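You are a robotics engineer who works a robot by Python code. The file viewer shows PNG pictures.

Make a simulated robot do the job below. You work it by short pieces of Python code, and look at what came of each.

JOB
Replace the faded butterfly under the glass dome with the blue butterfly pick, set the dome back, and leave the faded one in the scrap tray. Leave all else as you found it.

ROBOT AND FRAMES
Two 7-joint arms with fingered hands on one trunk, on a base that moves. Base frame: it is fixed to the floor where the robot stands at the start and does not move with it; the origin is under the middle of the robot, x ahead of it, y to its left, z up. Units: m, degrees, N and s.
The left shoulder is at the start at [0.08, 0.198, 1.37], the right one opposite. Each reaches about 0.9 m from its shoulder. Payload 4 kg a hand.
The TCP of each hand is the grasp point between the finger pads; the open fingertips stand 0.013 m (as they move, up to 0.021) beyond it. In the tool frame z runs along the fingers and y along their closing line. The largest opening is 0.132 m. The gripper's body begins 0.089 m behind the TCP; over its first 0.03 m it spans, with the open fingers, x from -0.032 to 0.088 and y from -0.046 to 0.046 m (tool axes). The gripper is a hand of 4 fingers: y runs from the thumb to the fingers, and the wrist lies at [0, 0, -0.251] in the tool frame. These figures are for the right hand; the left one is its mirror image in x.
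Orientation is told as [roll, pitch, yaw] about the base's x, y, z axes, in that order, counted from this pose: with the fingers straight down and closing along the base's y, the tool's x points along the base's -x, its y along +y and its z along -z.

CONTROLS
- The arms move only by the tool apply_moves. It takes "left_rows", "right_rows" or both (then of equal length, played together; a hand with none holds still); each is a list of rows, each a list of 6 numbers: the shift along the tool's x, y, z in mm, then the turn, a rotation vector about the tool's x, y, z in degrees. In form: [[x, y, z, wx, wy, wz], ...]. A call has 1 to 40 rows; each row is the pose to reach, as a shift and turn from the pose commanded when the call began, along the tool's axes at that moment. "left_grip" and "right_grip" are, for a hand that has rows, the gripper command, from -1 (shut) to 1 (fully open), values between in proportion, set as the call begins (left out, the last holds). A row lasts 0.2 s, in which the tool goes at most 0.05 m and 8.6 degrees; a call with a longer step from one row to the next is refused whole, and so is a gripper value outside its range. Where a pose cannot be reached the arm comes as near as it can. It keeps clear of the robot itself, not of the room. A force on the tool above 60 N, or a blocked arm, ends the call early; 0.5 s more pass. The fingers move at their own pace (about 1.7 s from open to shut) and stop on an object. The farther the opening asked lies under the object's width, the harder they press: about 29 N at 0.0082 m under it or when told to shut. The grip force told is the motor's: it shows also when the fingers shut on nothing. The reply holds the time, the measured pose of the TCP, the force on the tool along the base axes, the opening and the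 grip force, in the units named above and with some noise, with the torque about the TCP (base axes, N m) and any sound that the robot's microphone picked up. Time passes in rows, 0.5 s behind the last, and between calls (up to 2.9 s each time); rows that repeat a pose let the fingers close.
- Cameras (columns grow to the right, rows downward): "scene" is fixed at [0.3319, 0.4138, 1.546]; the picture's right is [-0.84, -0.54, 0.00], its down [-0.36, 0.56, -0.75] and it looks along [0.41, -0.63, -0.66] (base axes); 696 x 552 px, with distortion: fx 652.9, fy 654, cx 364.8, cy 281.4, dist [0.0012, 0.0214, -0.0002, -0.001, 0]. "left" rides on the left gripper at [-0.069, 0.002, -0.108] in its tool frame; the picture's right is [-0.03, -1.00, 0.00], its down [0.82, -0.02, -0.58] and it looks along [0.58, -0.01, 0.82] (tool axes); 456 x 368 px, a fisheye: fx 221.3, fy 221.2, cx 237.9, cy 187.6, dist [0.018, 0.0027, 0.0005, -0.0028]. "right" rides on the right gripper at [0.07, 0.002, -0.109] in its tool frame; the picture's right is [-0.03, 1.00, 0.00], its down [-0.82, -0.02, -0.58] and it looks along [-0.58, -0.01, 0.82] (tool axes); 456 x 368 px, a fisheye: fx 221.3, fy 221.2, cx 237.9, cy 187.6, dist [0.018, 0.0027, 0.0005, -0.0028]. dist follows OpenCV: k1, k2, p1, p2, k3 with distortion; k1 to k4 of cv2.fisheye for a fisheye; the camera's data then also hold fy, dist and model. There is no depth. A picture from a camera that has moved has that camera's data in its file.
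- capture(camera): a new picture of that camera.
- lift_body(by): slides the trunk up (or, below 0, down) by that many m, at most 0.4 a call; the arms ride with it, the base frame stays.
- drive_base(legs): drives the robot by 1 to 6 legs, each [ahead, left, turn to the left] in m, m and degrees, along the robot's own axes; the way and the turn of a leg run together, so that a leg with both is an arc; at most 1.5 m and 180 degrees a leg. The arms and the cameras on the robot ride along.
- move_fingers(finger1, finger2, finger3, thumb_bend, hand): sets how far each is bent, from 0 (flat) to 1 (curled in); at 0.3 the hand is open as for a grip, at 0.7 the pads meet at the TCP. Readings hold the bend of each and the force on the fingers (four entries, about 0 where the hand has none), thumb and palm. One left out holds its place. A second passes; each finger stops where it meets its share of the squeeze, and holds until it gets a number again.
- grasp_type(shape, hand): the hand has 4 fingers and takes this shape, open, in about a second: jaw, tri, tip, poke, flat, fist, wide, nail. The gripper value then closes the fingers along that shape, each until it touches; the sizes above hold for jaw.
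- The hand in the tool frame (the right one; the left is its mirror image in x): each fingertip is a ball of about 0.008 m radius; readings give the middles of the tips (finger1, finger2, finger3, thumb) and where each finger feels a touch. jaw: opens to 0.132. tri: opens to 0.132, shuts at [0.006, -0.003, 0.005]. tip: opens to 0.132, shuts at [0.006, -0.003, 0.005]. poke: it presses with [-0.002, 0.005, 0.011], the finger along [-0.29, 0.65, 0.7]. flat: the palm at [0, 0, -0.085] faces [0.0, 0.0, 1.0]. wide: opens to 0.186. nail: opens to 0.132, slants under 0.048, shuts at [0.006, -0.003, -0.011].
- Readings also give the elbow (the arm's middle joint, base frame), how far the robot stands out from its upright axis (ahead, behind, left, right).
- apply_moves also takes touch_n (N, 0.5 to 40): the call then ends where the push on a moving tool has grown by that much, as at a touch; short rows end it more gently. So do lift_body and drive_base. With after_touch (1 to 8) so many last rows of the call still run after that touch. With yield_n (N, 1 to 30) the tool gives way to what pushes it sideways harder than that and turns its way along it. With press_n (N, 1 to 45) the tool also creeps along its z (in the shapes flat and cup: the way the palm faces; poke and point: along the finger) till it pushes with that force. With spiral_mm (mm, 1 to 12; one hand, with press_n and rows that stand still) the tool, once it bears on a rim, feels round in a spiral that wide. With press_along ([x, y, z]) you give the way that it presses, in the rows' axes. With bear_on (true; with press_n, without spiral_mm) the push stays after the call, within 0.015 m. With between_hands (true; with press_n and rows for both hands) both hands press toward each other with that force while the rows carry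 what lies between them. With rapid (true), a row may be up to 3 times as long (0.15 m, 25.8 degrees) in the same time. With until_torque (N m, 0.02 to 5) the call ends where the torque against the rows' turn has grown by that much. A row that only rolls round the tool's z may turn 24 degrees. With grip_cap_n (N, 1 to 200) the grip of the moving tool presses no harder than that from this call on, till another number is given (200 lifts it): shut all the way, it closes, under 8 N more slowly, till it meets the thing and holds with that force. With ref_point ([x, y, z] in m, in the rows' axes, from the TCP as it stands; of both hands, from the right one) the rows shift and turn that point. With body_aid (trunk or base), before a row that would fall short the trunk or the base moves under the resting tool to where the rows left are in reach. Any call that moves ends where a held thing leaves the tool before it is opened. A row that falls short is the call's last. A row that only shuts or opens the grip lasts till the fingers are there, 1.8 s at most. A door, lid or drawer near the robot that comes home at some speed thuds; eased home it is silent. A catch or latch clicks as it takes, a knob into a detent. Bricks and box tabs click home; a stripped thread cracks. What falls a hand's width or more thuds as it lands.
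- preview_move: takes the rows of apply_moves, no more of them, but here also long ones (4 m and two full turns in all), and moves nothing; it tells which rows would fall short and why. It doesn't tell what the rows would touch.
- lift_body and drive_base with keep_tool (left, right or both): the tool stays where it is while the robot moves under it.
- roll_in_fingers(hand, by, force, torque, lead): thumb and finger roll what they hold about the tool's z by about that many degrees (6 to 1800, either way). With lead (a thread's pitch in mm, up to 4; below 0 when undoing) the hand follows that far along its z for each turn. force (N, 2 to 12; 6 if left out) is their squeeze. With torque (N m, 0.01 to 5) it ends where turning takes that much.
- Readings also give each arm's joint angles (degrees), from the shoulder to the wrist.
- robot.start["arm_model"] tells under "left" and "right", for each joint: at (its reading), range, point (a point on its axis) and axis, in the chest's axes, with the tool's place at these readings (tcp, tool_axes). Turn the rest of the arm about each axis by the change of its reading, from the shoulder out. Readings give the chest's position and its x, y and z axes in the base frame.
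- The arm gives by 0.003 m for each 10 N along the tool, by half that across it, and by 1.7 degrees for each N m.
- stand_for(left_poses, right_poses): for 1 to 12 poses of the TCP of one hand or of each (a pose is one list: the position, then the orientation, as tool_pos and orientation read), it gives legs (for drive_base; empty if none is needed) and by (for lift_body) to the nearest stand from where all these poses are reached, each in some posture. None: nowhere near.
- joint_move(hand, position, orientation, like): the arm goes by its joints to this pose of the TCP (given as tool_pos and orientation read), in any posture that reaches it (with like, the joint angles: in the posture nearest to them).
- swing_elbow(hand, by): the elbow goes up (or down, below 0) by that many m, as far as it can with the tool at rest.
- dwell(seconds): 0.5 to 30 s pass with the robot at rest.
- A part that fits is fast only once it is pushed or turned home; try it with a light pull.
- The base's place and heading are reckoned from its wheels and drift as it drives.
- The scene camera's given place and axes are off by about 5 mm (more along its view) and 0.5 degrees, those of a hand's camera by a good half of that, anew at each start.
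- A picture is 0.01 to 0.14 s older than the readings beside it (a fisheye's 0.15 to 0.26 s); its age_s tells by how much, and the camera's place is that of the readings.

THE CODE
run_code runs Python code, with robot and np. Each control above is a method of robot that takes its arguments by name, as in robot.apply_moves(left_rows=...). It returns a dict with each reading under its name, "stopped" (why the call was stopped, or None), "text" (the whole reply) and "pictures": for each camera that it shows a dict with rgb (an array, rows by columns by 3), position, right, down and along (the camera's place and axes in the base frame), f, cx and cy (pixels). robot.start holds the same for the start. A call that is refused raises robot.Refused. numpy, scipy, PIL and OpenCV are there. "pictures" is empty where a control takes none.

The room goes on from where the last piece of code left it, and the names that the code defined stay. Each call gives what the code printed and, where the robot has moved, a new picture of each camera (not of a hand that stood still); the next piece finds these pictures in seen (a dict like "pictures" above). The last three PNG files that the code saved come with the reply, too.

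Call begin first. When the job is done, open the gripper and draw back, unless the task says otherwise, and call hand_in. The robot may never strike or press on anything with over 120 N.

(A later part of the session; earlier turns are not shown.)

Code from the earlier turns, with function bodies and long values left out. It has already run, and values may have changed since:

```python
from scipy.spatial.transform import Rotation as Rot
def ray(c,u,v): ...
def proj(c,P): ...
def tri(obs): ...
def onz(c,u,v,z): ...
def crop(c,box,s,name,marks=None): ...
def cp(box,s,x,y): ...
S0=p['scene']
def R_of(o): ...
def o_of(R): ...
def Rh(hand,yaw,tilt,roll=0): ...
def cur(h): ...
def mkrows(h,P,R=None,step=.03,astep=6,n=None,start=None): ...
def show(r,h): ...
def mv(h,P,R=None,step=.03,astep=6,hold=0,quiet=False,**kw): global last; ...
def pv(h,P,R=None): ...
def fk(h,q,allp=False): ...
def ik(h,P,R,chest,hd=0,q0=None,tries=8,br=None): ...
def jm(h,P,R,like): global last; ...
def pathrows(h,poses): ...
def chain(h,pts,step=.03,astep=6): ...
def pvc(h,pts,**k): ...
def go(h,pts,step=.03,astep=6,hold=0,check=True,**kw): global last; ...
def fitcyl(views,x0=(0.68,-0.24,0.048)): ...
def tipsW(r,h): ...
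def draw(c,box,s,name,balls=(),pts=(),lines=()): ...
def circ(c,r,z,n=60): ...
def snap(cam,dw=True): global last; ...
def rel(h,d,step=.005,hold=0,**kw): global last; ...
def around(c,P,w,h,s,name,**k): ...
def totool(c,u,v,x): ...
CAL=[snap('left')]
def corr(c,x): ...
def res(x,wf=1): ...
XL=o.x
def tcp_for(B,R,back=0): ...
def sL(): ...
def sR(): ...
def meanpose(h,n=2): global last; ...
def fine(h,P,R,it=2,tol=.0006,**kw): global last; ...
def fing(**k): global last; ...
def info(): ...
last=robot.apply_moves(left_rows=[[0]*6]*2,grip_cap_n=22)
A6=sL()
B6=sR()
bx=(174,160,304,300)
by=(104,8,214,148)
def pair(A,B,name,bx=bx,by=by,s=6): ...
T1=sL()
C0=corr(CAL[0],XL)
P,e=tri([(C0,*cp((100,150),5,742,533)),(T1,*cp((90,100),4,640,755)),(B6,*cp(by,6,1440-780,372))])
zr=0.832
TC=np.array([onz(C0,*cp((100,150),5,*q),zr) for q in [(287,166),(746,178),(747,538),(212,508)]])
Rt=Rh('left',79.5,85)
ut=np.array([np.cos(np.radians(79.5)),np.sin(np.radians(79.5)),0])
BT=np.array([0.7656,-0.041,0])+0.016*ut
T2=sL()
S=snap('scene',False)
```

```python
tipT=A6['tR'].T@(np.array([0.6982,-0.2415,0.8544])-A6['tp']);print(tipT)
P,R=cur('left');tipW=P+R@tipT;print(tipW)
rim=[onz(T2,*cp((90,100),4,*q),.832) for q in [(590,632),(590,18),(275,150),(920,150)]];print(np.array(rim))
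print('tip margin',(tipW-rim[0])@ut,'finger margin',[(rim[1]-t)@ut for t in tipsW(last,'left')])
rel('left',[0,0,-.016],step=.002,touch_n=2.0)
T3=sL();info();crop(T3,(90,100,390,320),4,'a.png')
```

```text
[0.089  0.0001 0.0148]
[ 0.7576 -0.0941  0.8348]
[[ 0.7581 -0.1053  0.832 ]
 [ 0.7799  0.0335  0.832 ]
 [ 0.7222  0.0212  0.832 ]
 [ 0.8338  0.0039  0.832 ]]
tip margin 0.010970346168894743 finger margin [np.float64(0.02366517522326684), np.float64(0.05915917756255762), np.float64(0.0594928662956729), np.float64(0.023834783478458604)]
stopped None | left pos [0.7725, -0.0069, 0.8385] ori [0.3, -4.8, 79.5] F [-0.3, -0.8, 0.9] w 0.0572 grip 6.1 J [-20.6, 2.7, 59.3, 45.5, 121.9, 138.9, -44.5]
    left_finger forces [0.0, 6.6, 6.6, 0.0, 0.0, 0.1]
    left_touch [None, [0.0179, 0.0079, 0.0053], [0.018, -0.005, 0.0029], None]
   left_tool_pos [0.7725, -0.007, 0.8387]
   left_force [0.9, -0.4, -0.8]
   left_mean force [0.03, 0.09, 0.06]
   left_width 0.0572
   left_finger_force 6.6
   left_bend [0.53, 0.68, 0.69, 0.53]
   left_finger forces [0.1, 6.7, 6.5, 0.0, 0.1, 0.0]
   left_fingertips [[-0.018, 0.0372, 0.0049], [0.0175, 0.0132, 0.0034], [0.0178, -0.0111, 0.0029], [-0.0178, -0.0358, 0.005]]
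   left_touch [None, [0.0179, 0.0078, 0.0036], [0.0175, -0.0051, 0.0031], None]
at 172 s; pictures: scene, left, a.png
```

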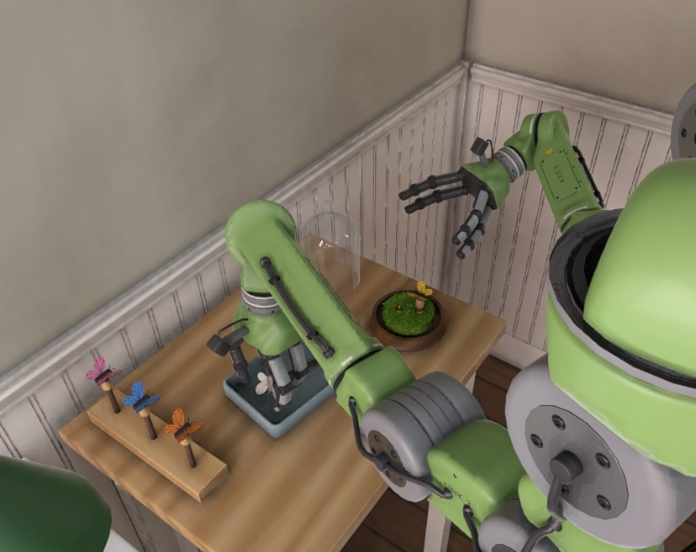

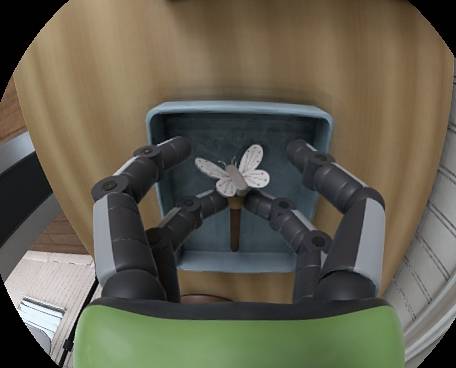

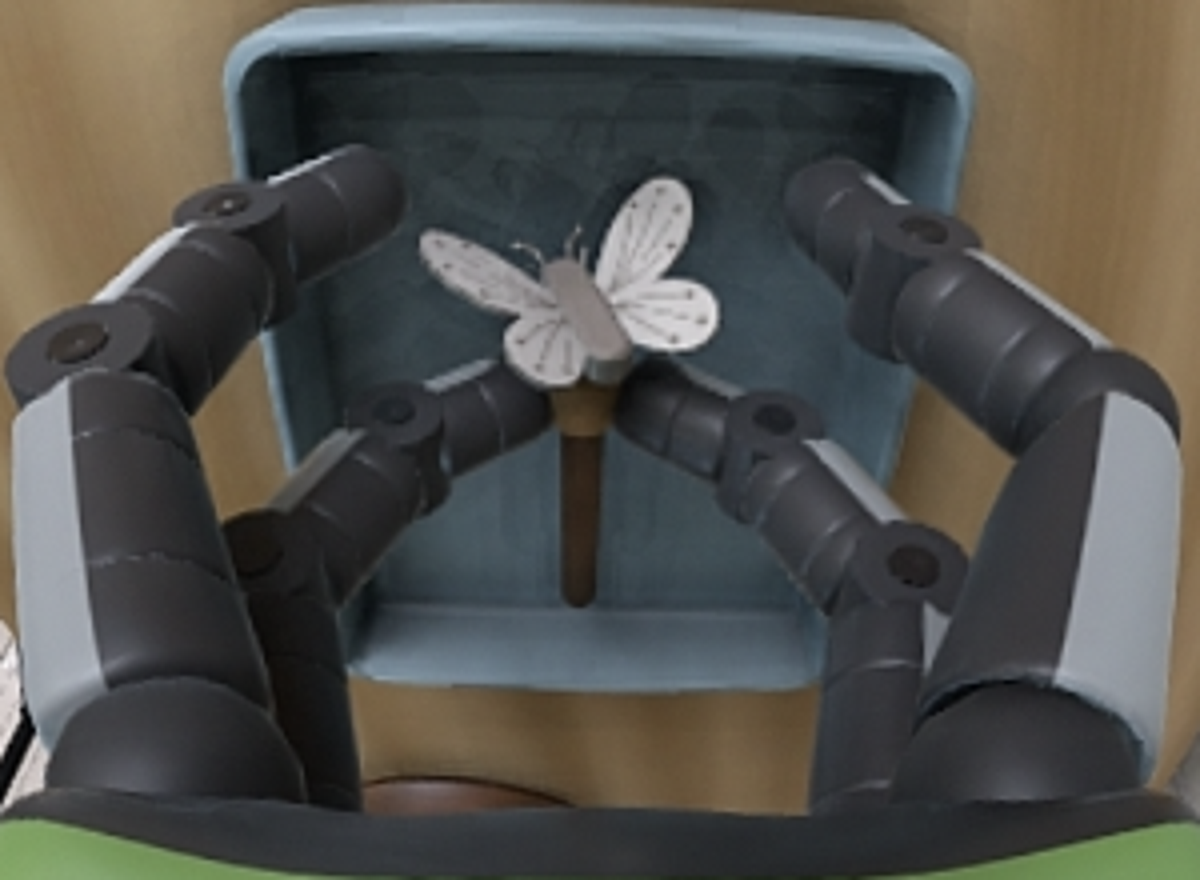

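```python
rel('left',0.003*ut+[0,0,-.007],step=.001,touch_n=1.5,hold=2)
T4=sL();crop(T4,(90,100,390,320),3,'a.png')
fing(finger2=0.61,finger3=0.61)
T5=sL();crop(T5,(90,100,390,320),3,'b.png')
```

```text
stopped None | left pos [0.7725, -0.0061, 0.8305] ori [0.2, -4.8, 79.5] F [-0.4, 0.3, -0.2] w 0.0572 grip 6.2 J [-20.3, 2.5, 58.1, 46.2, 122.8, 137.7, -43.8]
    left_mean force [0.04, 0.29, 0.28]
    left_finger forces [0.0, 6.6, 6.6, 0.1, 0.1, 0.0]
    left_touch [None, [0.0179, 0.0078, 0.004], [0.0182, -0.0045, 0.0032], None]
   left_tool_pos [0.7724, -0.006, 0.8305]
   left_force [-0.1, -0.3, 1.1]
   left_mean force [0.08, -0.19, -0.01]
   left_width 0.0572
   left_finger_force 0.1
   left_bend [0.53, 0.61, 0.61, 0.53]
   left_finger forces [0.1, 0.0, 0.0, 0.0, 0.0, 0.0]
   left_fingertips [[-0.018, 0.0372, 0.0049], [0.0179, 0.0226, 0.0049], [0.0184, -0.0229, 0.0049], [-0.0178, -0.0358, 0.005]]
at 176 s; pictures: scene, left, a.png, b.png
```

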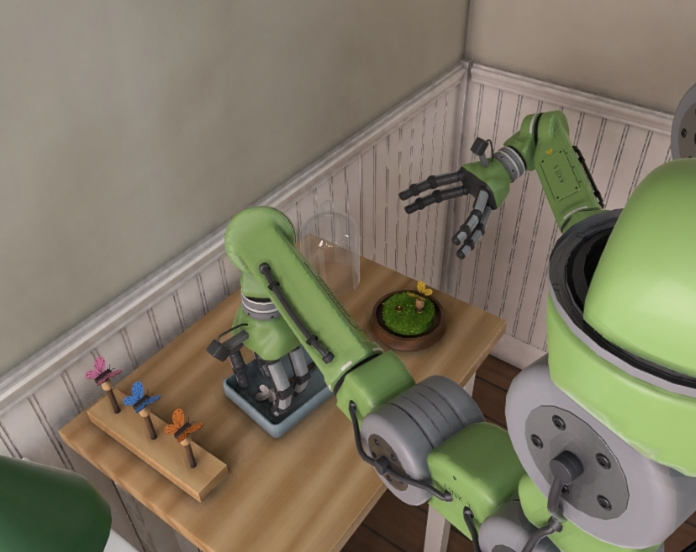

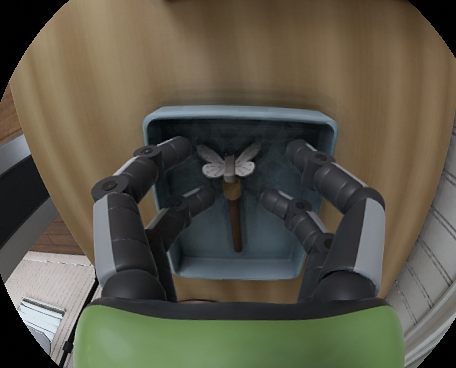

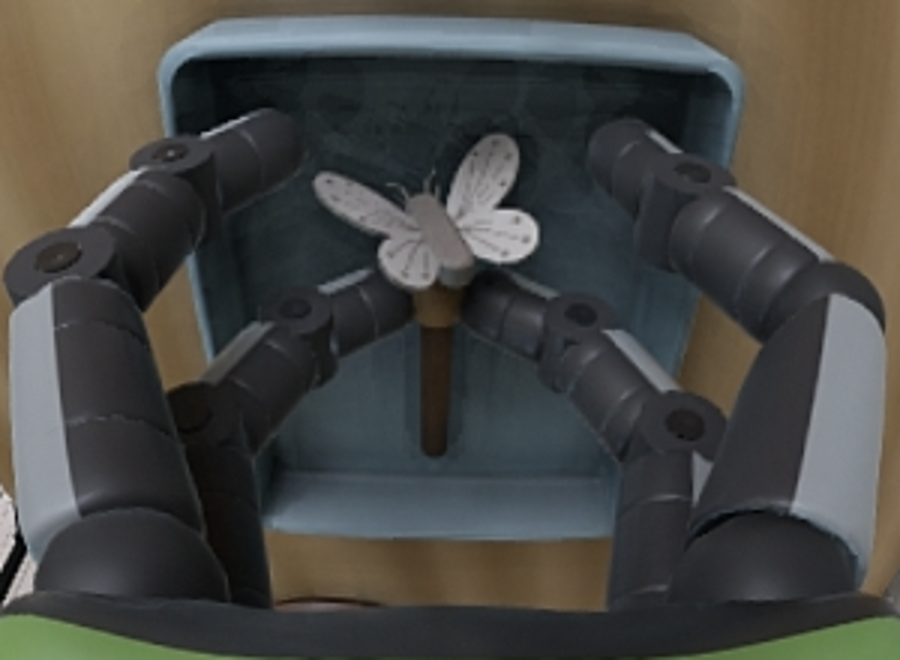

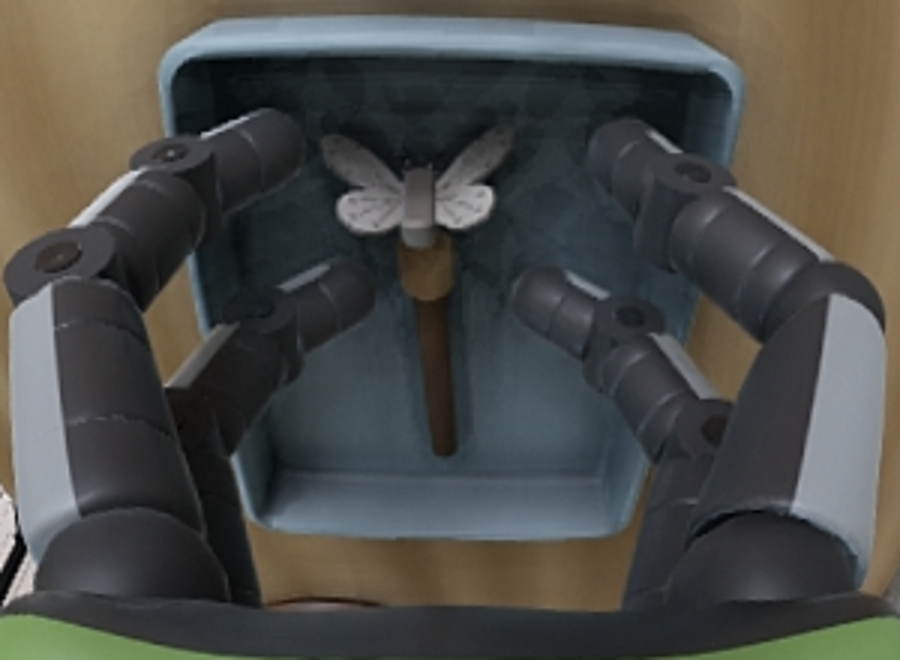

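```python
rel('left',[0,0,.09],step=.008)
C3=corr(CAL[3],XL)
print(tri([(T1,*cp((90,100),4,216,103)),(C3,83,167),(S0,*cp((60,335),6,505,465))]),tri([(T1,*cp((90,100),4,216,103)),(C3,83,167)]))
BB=np.array([0.853,0.13,0.888]);Rb=Rh('left',80,12)
Rv=Rh('left',75,35)
pvc('left',[([0.825,0.04,0.93],Rv),(tcp_for(BB,Rb,.04),Rb),(tcp_for(BB,Rb),Rb),(tcp_for(BB,Rb)+[0,0,.06],Rb)],astep=7)
print(last['chest position'])
```

```text
stopped None | left pos [0.7722, -0.0051, 0.9227] ori [0.2, -4.8, 79.5] F [0.1, -0.7, 1.7] w 0.0572 grip 0.0 J [-20.4, 2.9, 78.0, 32.7, 111.3, 152.1, -55.7]
    left_finger forces [0.0, 0.0, 0.0, 0.0, 0.0, 0.1]
(array([0.8488, 0.1369, 0.8778]), [0.0038, 0.0017, 0.0051]) (array([0.8543, 0.1403, 0.8755]), [0.0014, 0.0014])
every row is in reach
[0.245, -0.0591, 1.2435]
at 179 s; pictures: scene, left
```

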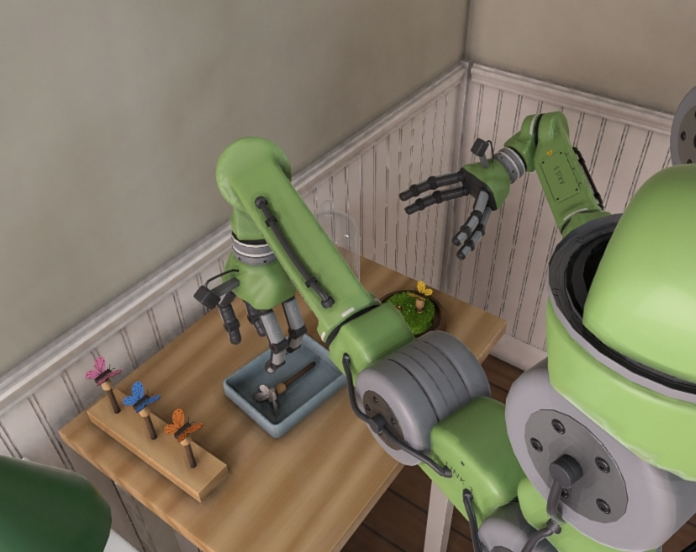

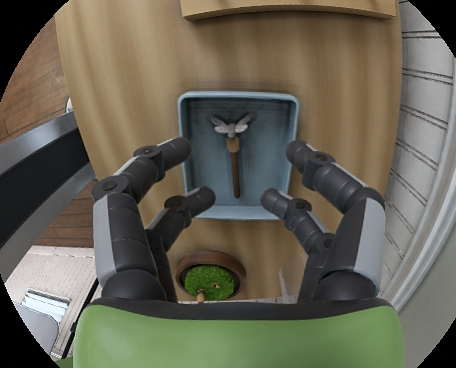

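```python
go('left',[([0.80,0.05,0.93],Rh('left',62,38))],step=.015,astep=4)
W1=sL()
go('left',[([0.845,0.07,0.915],Rh('left',78,28))],step=.01,astep=3)
W2=sL()
bW1=around(W1,[.853,.135,.865],170,130,6,'a.png');bW2=around(W2,[.853,.135,.865],220,130,6,'b.png')
```

```text
every row is in reach
stopped None | left pos [0.8011, 0.0493, 0.9293] ori [0.0, -52.4, 61.7] F [0.0, -0.1, -0.2] w 0.0572 grip 0.0 J [-34.7, -4.3, 75.5, 30.3, 81.0, 127.6, -50.6]
every row is in reach
stopped None | left pos [0.8446, 0.0704, 0.9155] ori [0.2, -61.9, 78.1] F [0.5, 0.7, -0.3] w 0.0572 grip 0.0 J [-30.9, 27.8, 46.1, 14.1, 70.2, 134.2, -38.7]
a.png (155, 46, 325, 176) 6
b.png (120, 79, 340, 209) 6
at 185 s; pictures: scene, left, a.png, b.png
```

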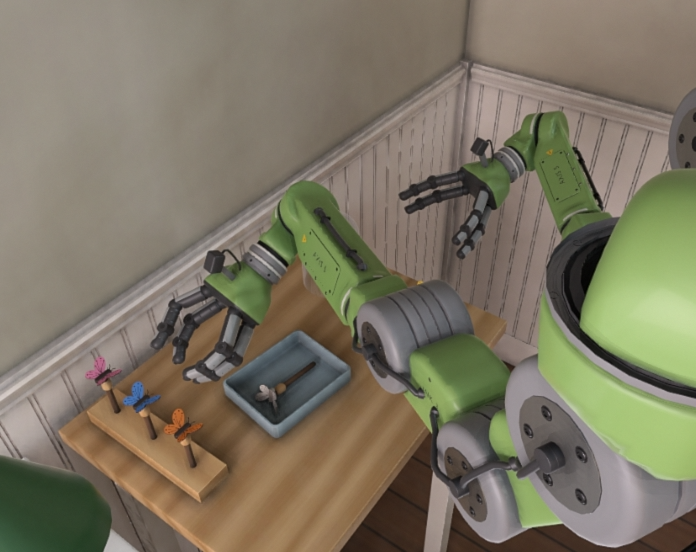

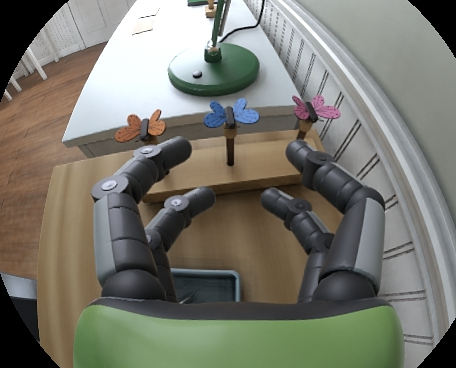

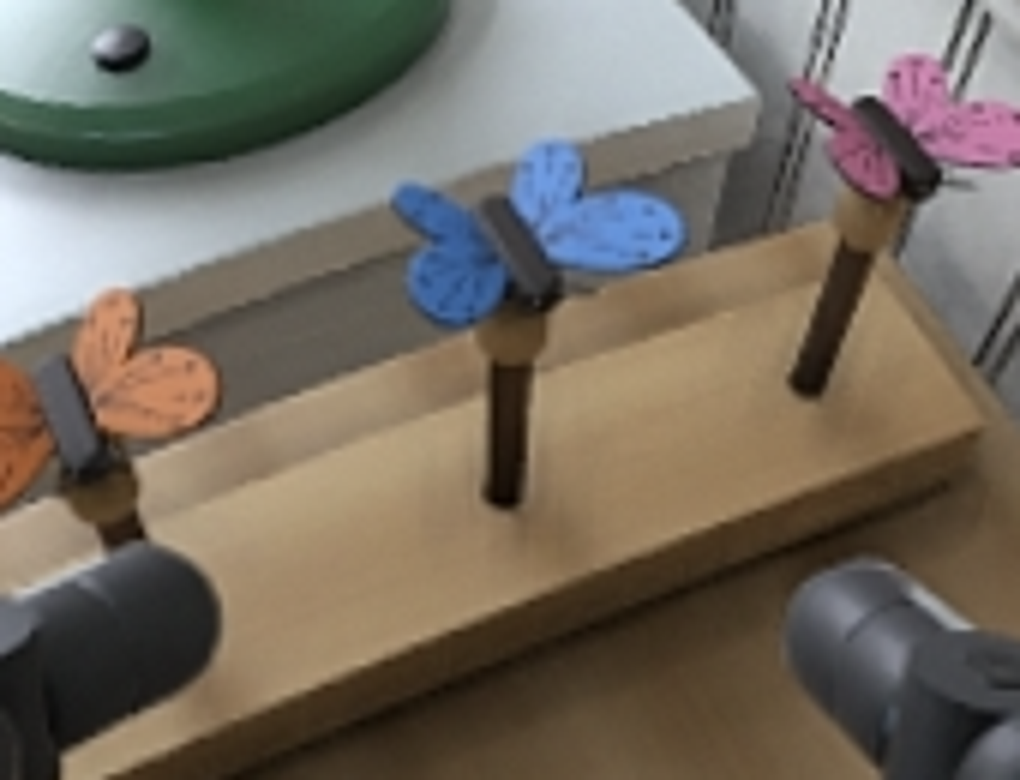

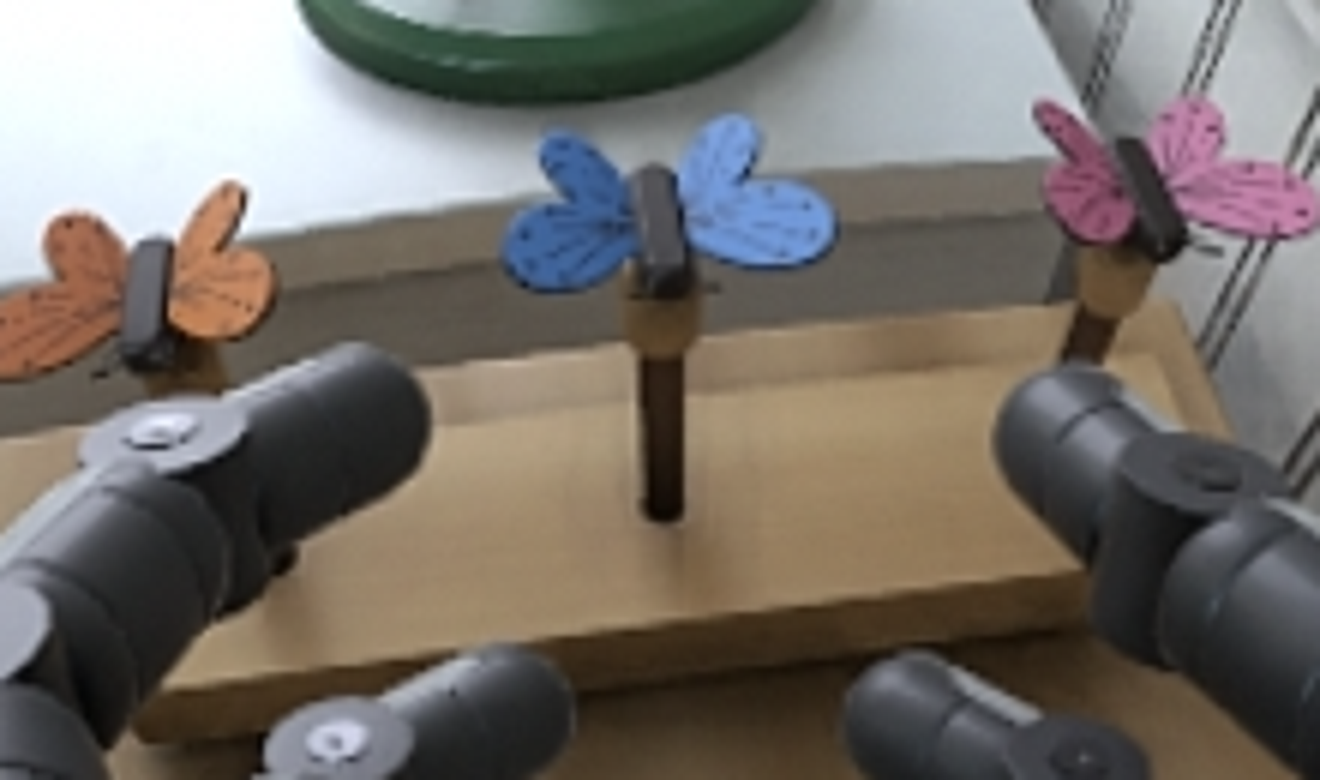

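```python
o1=lambda x,y:(W1,*cp(bW1,6,x,y));o2=lambda x,y:(W2,*cp(bW2,6,x,y));oT=lambda x,y:(T1,*cp((90,100),4,x,y))
print('bead',tri([o1(512,325),o2(662,312)]),tri([o1(512,325),o2(662,312),oT(216,103)]))
print('foot',tri([o1(503,495),o2(662,508)]))
print('bodyc',tri([o1(518,245),o2(658,222),oT(205,68)]))
print('blue fw far',tri([o1(686,228),o2(838,222),oT(256,20)]))
print('orange fw',tri([o1(220,385),o2(275,275),oT(133,156)]),'hind',tri([o1(118,287),o2(235,181)]))
print('pink fw',tri([o1(850,185),o2(1055,215)]),'foot',tri([o1(805,385),oT(339,82)]))
```

```text
bead (array([0.8533, 0.1392, 0.8801]), [0.0001, 0.0001]) (array([0.8538, 0.1406, 0.8779]), [0.0004, 0.0004, 0.0005])
foot (array([0.8528, 0.1382, 0.8265]), [0.0002, 0.0002])
bodyc (array([0.8533, 0.1392, 0.899 ]), [0.0011, 0.0007, 0.0014])
blue fw far (array([0.8746, 0.1253, 0.9087]), [0.0002, 0.0008, 0.0008])
orange fw (array([0.8004, 0.1301, 0.9072]), [0.0007, 0.0022, 0.0016]) hind (array([0.7936, 0.1562, 0.9055]), [0.0003, 0.0003])
pink fw (array([0.9042, 0.1227, 0.9102]), [0.0, 0.0]) foot (array([0.9316, 0.1401, 0.8191]), [0.0001, 0.0001])
at 185 s; pictures: none, as the robot has not moved
```

```python
b_=(90,100)
J={}
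for nm,c,x,pts in [('0.45',T1,-.027,[(165,212),(40,355)]),('0.53',T3,-.027,[(228,205),(78,342)]),('0.68',T3,.009,[(395,411),(257,550)])]:
    J[nm]=[totool(c,*cp(b_,4,*q),x) for q in pts];print(nm,J[nm])
bs=[.45,.53,.68]
def finger(b,x,sg):
    tipy=np.interp(b,[.3,.45,.53,.61,.68],[.074,.049,.0365,.0228,.0125])
    d=[np.interp(b,bs,[J[k][0][i] for k in J]) for i in (1,2)];m=[np.interp(b,bs,[J[k][1][i] for k in J]) for i in (1,2)]
    K=np.array([[x,sg*tipy,.005],[x,sg*d[0],d[1]],[x,sg*m[0],m[1]],[x,sg*.035,-.085]]);rad=[.008,.0105,.0115,.012]
    return np.vstack([np.c_[np.linspace(K[i],K[i+1],8),np.linspace(rad[i],rad[i+1],8)] for i in range(3)])
def bfly(B,hd,sc=1):
    pts=[]
    for root,tip,hw in [((.001,.003,.018),(.016,.021,.028),.0075),((-.002,.003,.018),(-.015,.014,.026),.006)]:
        for sg in (1,-1):
            a=np.array(root)*[1,sg,1];b=np.array(tip)*[1,sg,1];n=np.array([0,-sg*.5,.866]);w=np.cross(b-a,n);w/=np.linalg.norm(w)
            for t in np.linspace(0,2*np.pi,24):
                for rr in (.5,1): pts.append((a+b)/2+rr*((b-a)/2*np.cos(t)+w*hw*np.sin(t)))
    pts+=[[x,0,z] for x in np.linspace(-.011,.011,6) for z in (.013,.019)]
    return np.array(B)+np.array(pts)*sc@Rot.from_euler('z',hd,degrees=True).as_matrix().T
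def clear(P,R,bu,bl,cloud):
    F=np.vstack([finger(bu,-.018,1),finger(bu,-.018,-1),finger(bl,.018,1),finger(bl,.018,-1)])
    Wp=P+F[:,:3]@R.T
    return (np.linalg.norm(Wp[:,None]-cloud[None],axis=2)-F[:,3:]).min()
BB=np.array([0.8535,0.140,0.881])
NB=np.vstack([bfly([.7785,.143,.881],-92),bfly([.9285,.137,.881],-92)]+[[[x,y,z] for z in np.linspace(.83,.89,10)] for x,y in [(.7845,.143),(.9225,.137)]]);BL=bfly(BB,-92)
for y in (75,80,85):
  for t in (5,12,20):
    R=Rh('left',y,t)
    print(y,t,[(bu,round(1000*min(clear(tcp_for(BB,R,k),R,bu,.62,NB) for k in (0,.01,.02,.03)),1),round(1000*min(clear(tcp_for(BB,R,k),R,bu,.62,BL) for k in (0,.005,.01,.015,.02,.025,.03)),1)) for bu in (.53,.57,.61)],'lift',round(1000*min(clear(tcp_for(BB,R)+[0,0,k],R,.57,.68,NB) for k in np.linspace(0,.04,9)),1))
```

```text
0.45 [array([-0.027 ,  0.0537, -0.0199]), array([-0.027 ,  0.055 , -0.0511])]
0.53 [array([-0.027 ,  0.0458, -0.0173]), array([-0.027 ,  0.0518, -0.0478])]
0.68 [array([ 0.009 ,  0.0281, -0.0131]), array([ 0.009 ,  0.0415, -0.0419])]
75 5 [(0.53, np.float64(-0.6), np.float64(6.4)), (0.57, np.float64(0.6), np.float64(1.3)), (0.61, np.float64(2.6), np.float64(-0.7))] lift 0.6
75 12 [(0.53, np.float64(1.3), np.float64(6.0)), (0.57, np.float64(3.0), np.float64(0.8)), (0.61, np.float64(4.9), np.float64(-1.3))] lift 3.4
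75 20 [(0.53, np.float64(2.3), np.float64(5.4)), (0.57, np.float64(4.1), np.float64(-0.3)), (0.61, np.float64(6.0), np.float64(-2.8))] lift 2.8
80 5 [(0.53, np.float64(0.0), np.float64(7.0)), (0.57, np.float64(2.3), np.float64(1.6)), (0.61, np.float64(4.9), np.float64(-0.6))] lift 2.3
80 12 [(0.53, np.float64(2.0), np.float64(6.6)), (0.57, np.float64(4.1), np.float64(1.1)), (0.61, np.float64(6.2), np.float64(-1.3))] lift 4.1
80 20 [(0.53, np.float64(3.3), np.float64(6.0)), (0.57, np.float64(5.6), np.float64(0.1)), (0.61, np.float64(8.2), np.float64(-2.8))] lift 6.8
85 5 [(0.53, np.float64(1.1), np.float64(8.0)), (0.57, np.float64(4.2), np.float64(2.4)), (0.61, np.float64(7.3), np.float64(-0.6))] lift 4.2
85 12 [(0.53, np.float64(2.7), np.float64(7.6)), (0.57, np.float64(5.1), np.float64(1.9)), (0.61, np.float64(7.7), np.float64(-1.3))] lift 5.1
85 20 [(0.53, np.float64(3.9), np.float64(7.0)), (0.57, np.float64(6.3), np.float64(0.9)), (0.61, np.float64(9.3), np.float64(-2.8))] lift 7.0
at 185 s; pictures: none, as the robot has not moved
```

```python
Rb=Rh('left',85,20)
print([round(1000*clear(tcp_for(BB,Rb),Rb,.545,b,BL),1) for b in (.6,.62,.68)])
RVIEW=cur('right')
rel('right',[0,0,.06],step=.01)
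r=robot.lift_body(by=-0.06,keep_tool='left');last=r;show(r,'left');show(r,'right');print(r['chest position'],r['left_elbow'])
last=robot.move_fingers(finger1=0.545,thumb_bend=0.545,finger2=0.61,finger3=0.61,hand='left')
pvc('left',[(tcp_for(BB,Rb,.04),Rb),(tcp_for(BB,Rb),Rb),(tcp_for(BB,Rb)+[0,0,.09],Rb)])
go('left',[(tcp_for(BB,Rb,.042),Rb)],step=.006,astep=2)
fine('left',tcp_for(BB,Rb,.04),Rb,it=1)
W3=sL();info();bW3=around(W3,BB-[0,0,.015],220,130,6,'a.png',pts=[BB,[.853,.139,.8265]])
```

```text
[np.float64(11.7), np.float64(11.7), np.float64(10.2)]
stopped None | right pos [0.7246, -0.3945, 0.9602] ori [0.3, 67.8, -114.5] F [-0.5, -0.3, 0.4] w 0.1314 grip 0.1 J [49.2, 4.7, 41.1, 61.3, 149.1, -165.3, 83.3]
    right_finger forces [0.0, 0.1, 0.0, 0.1, 0.0, 0.0]
stopped None | left pos [0.8443, 0.0709, 0.915] ori [0.1, -61.9, 78.0] F [-0.3, 0.0, -0.7] w 0.0572 grip 0.2 J [-30.9, 26.3, 46.2, 22.7, 63.8, 140.5, -49.7]
stopped None | right pos [0.7237, -0.3951, 0.8998] ori [0.3, 67.8, -114.5] F [-0.2, 0.0, 0.3] w 0.1314 grip 0.2 J [49.2, 5.8, 37.6, 62.9, 147.8, -164.4, 81.5]
[0.247, -0.0596, 1.2094] [0.5354, 0.0129, 1.0446]
every row is in reach
every row is in reach
stopped None | left pos [0.8504, 0.1007, 0.8994] ori [0.4, -69.8, 84.3] F [-0.4, -0.5, 0.5] w 0.0539 grip 0.0 J [-28.5, 37.2, 32.1, 15.8, 58.4, 141.7, -42.0]
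fine err mm [ 0.2  1.  -1.3] deg [0.2 0.1 0.3]
   left_tool_pos [0.85, 0.1016, 0.9006]
   left_force [0.0, 0.4, -0.5]
   left_mean force [0.25, 0.45, 0.04]
   left_width 0.0539
   left_finger_force 0.0
   left_bend [0.54, 0.61, 0.61, 0.54]
   left_finger forces [0.0, 0.0, 0.1, 0.0, 0.0, 0.0]
   left_fingertips [[-0.0189, 0.0352, 0.0056], [0.0179, 0.0226, 0.0049], [0.0184, -0.0229, 0.0049], [-0.0183, -0.0337, 0.0057]]
a.png (123, 103, 343, 233) 6
at 195 s; pictures: scene, left, a.png
```

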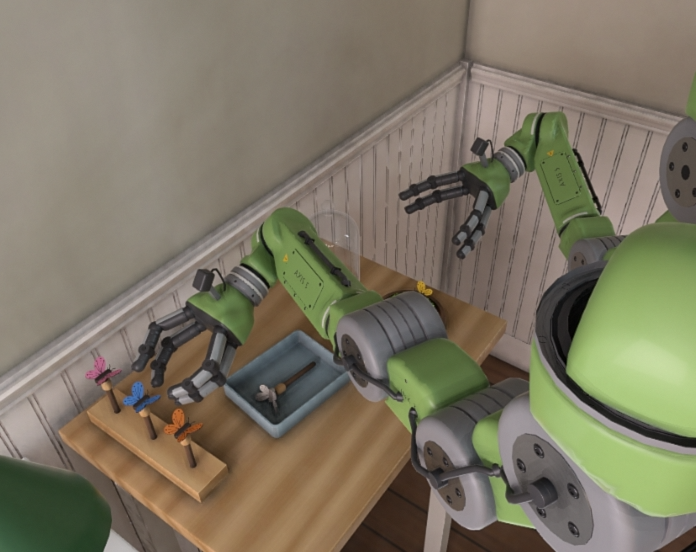

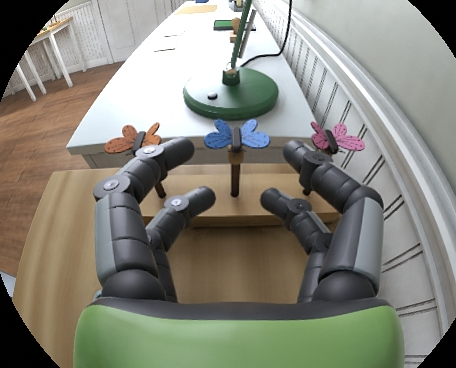

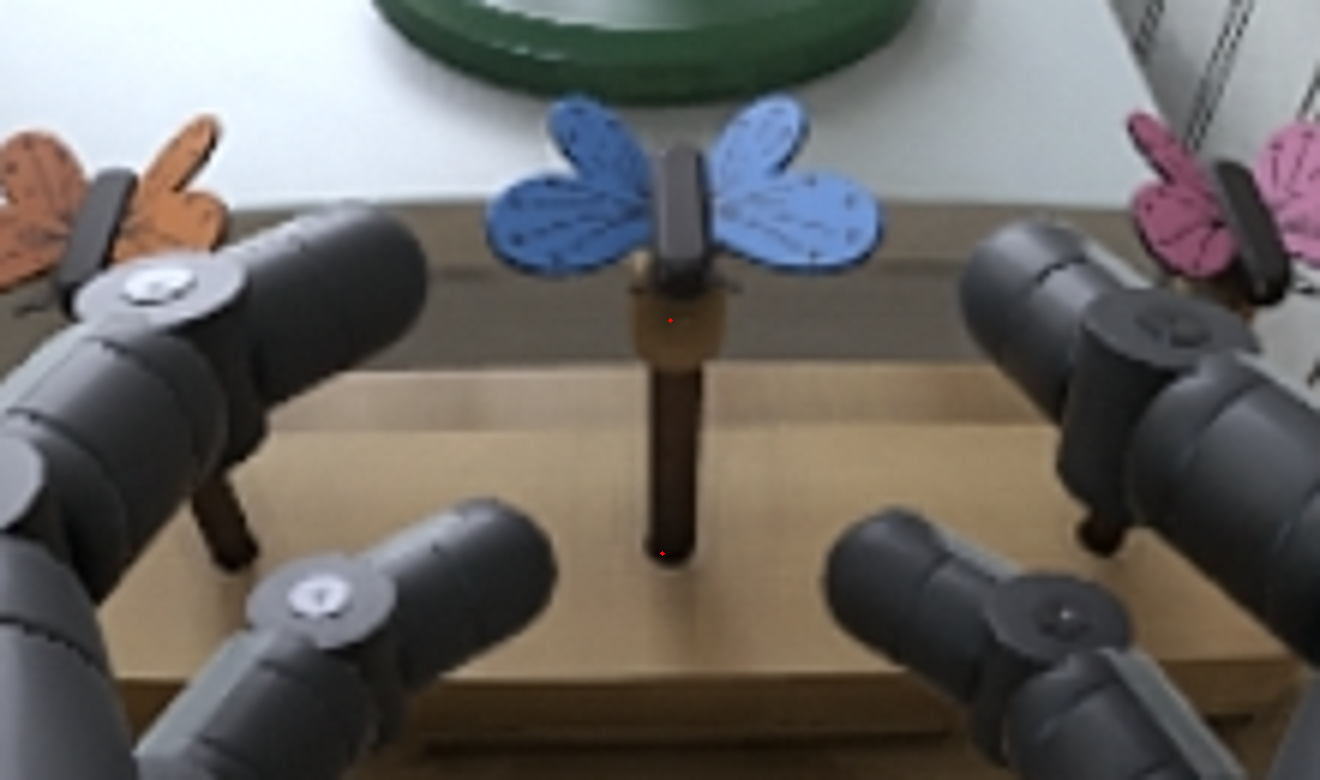

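```python
o3=lambda x,y:(W3,*cp(bW3,6,x,y))
print(tri([o1(512,325),o2(662,312),o3(678,315),oT(216,103)]),tri([o1(503,495),o2(662,508),o3(670,548)]))
BB=np.array([0.8545,0.1403,0.8812])
fine('left',tcp_for(BB,Rb,.017),Rb,it=1)
W4=sL();show(last,'left');print(last['left_finger forces']);bW4=around(W4,BB-[0,0,.015],260,130,5,'a.png',pts=[BB,[.854,.139,.8265]])
S=snap('scene',False);crop(S,(70,330,240,480),6,'b.png')
```

```text
(array([0.8542, 0.1414, 0.8779]), [0.0004, 0.0006, 0.0018, 0.0011]) (array([0.8537, 0.1401, 0.8244]), [0.0004, 0.0009, 0.0013])
fine err mm [ 0.2 -0.4  0.3] deg [0.2 0.  0.2]
stopped None | left pos [0.853, 0.1262, 0.8992] ori [-0.5, -70.0, 85.7] F [-0.4, 0.0, -0.2] w 0.0539 grip 0.1 J [-26.0, 34.1, 33.8, 18.4, 59.4, 138.8, -41.6]
[0.1, 0.0, 0.1, 0.0, 0.0, 0.1]
a.png (104, 123, 364, 253) 5
at 200 s; pictures: scene, left, a.png, b.png
```

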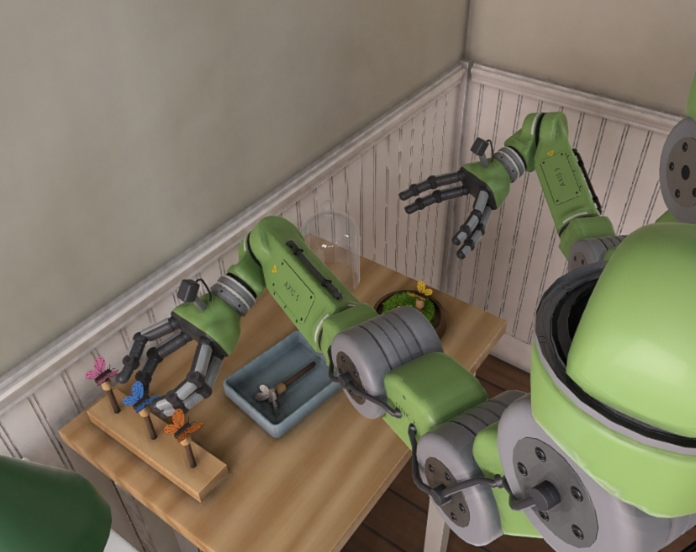

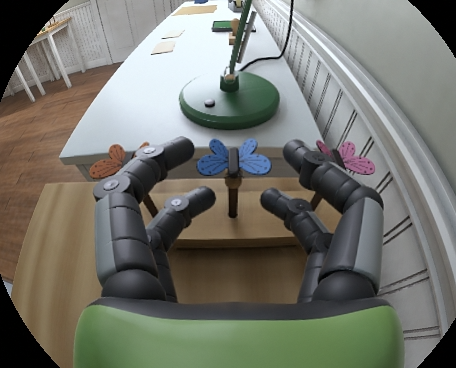

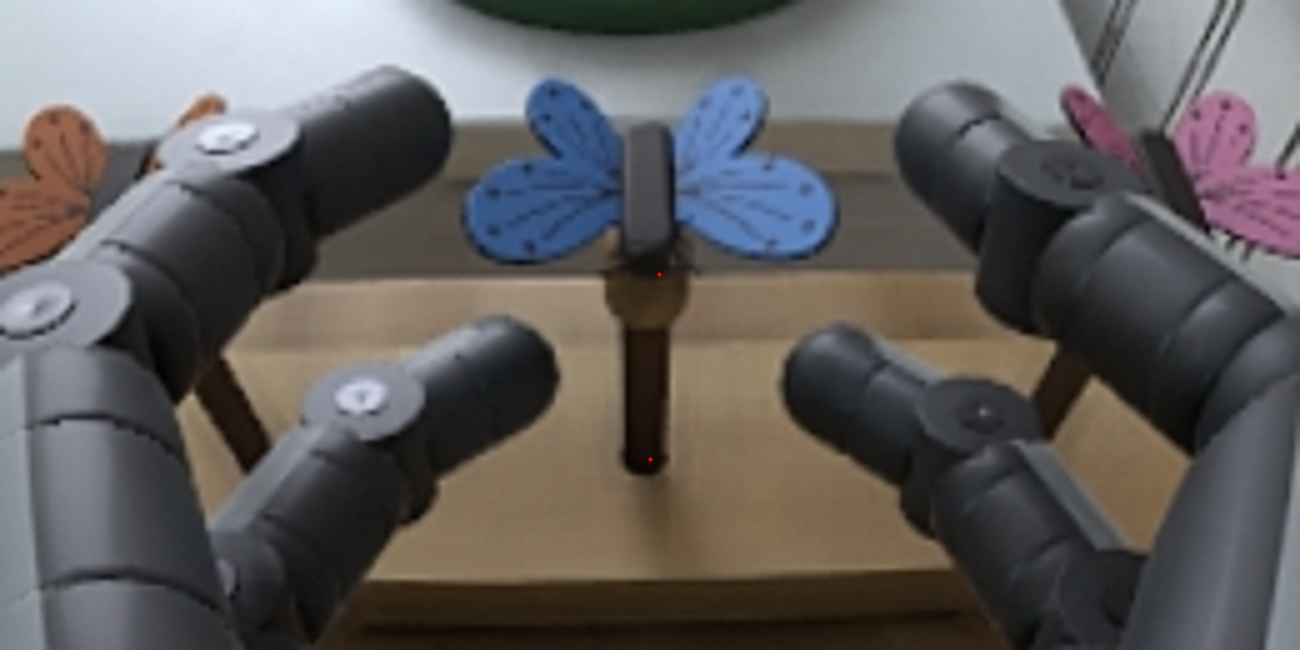

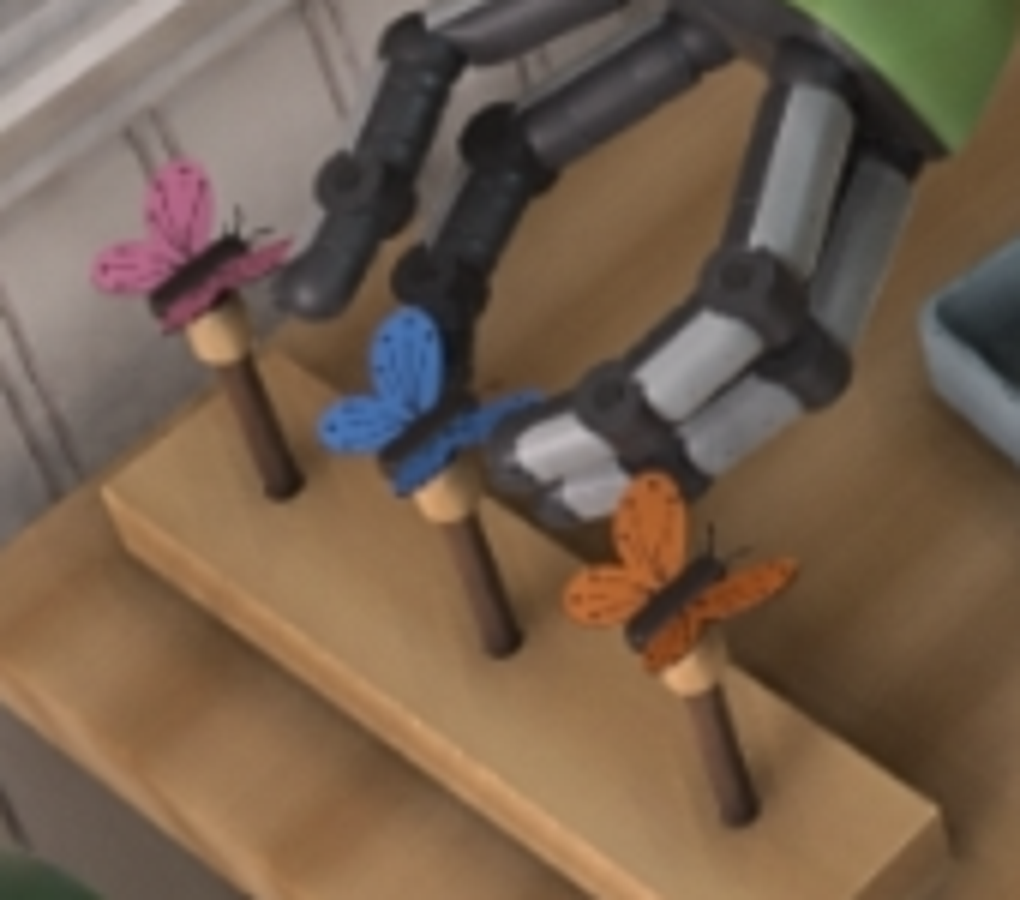

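```python
bS=(70,330,240,480)
TW=tipsW(last,'left')
for i,q in ((3,(312,283)),(0,(524,452))): print(proj(S,TW[i]),cp(bS,6,*q))
off=np.mean([np.array(cp(bS,6,*q))-proj(S,TW[i]) for i,q in ((3,(312,283)),(0,(524,452)))],0);print(off)
Sc=dict(S);Sc['cx']+=off[0];Sc['cy']+=off[1]
o4=lambda x,y:(W4,*cp(bW4,5,x,y));oS=lambda x,y:(Sc,*cp(bS,6,x,y))
for n,ob in dict(bead=[o4(647,277),oS(440,488)],foot=[o4(645,458),oS(503,645)],fw=[o4(836,205),oS(405,307)],hw=[o4(750,78),oS(320,430)]).items():
    P,e=tri(ob);print(n,P,e,W4['tR'].T@(P-W4['tp']))
draw(Sc,bS,6,'b.png',balls=[(P,.0077) for P in TW])
```

```text
[113.9557 376.0558] (121.5, 376.6666666666667)
[149.035  402.8579] (156.83333333333331, 404.8333333333333)
[7.6713 1.2931]
bead [0.8532 0.1419 0.8787] [0.0003, 0.0003] [0.0139 0.0012 0.0217]
foot [0.8532 0.1413 0.8226] [0.0, 0.0] [0.0668 0.0013 0.0404]
fw [0.8727 0.1264 0.9101] [0.0014, 0.0014] [-0.0108 -0.0196 -0.002 ]
hw [0.8669 0.1555 0.904 ] [0.001, 0.001] [-0.0149 -0.0114  0.0269]
at 200 s; pictures: b.png
```

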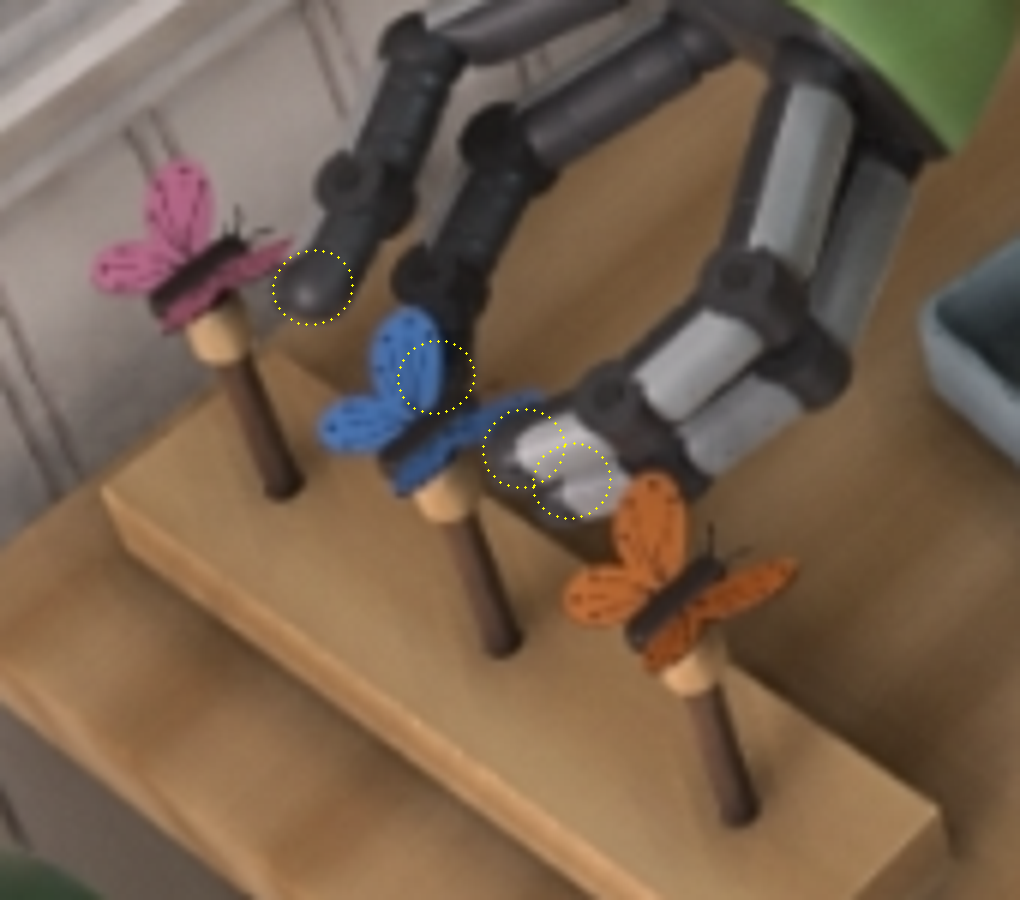

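```python
BB=np.array([0.8537,0.1415,0.8797]);GP=np.array([0.018,0,0.0035])
fine('left',tcp_for(BB,Rb,.0),Rb,it=1)
W5=sL();show(last,'left');print(last['left_finger forces']);bW5=around(W5,BB-[0,0,.005],130,110,8,'a.png',pts=[BB,W5['tp']+W5['tR']@GP])
S=snap('scene',False);Sc=dict(S);Sc['cx']+=off[0];Sc['cy']+=off[1];draw(Sc,bS,6,'b.png',balls=[(P,.0077) for P in tipsW(last,'left')],pts=[W5['tp']+W5['tR']@GP])
```

```text
fine err mm [ 0.2 -0.3  2.3] deg [-0.4 -0.  -0. ]
stopped None | left pos [0.8537, 0.1447, 0.8955] ori [-0.3, -70.0, 84.9] F [0.8, 0.4, 0.2] w 0.0539 grip 0.1 J [-24.3, 30.4, 36.3, 21.0, 60.6, 136.1, -41.9]
[0.0, 0.0, 0.0, 0.0, 0.0, 0.0]
a.png (167, 148, 297, 258) 8
at 204 s; pictures: scene, left, a.png, b.png
```

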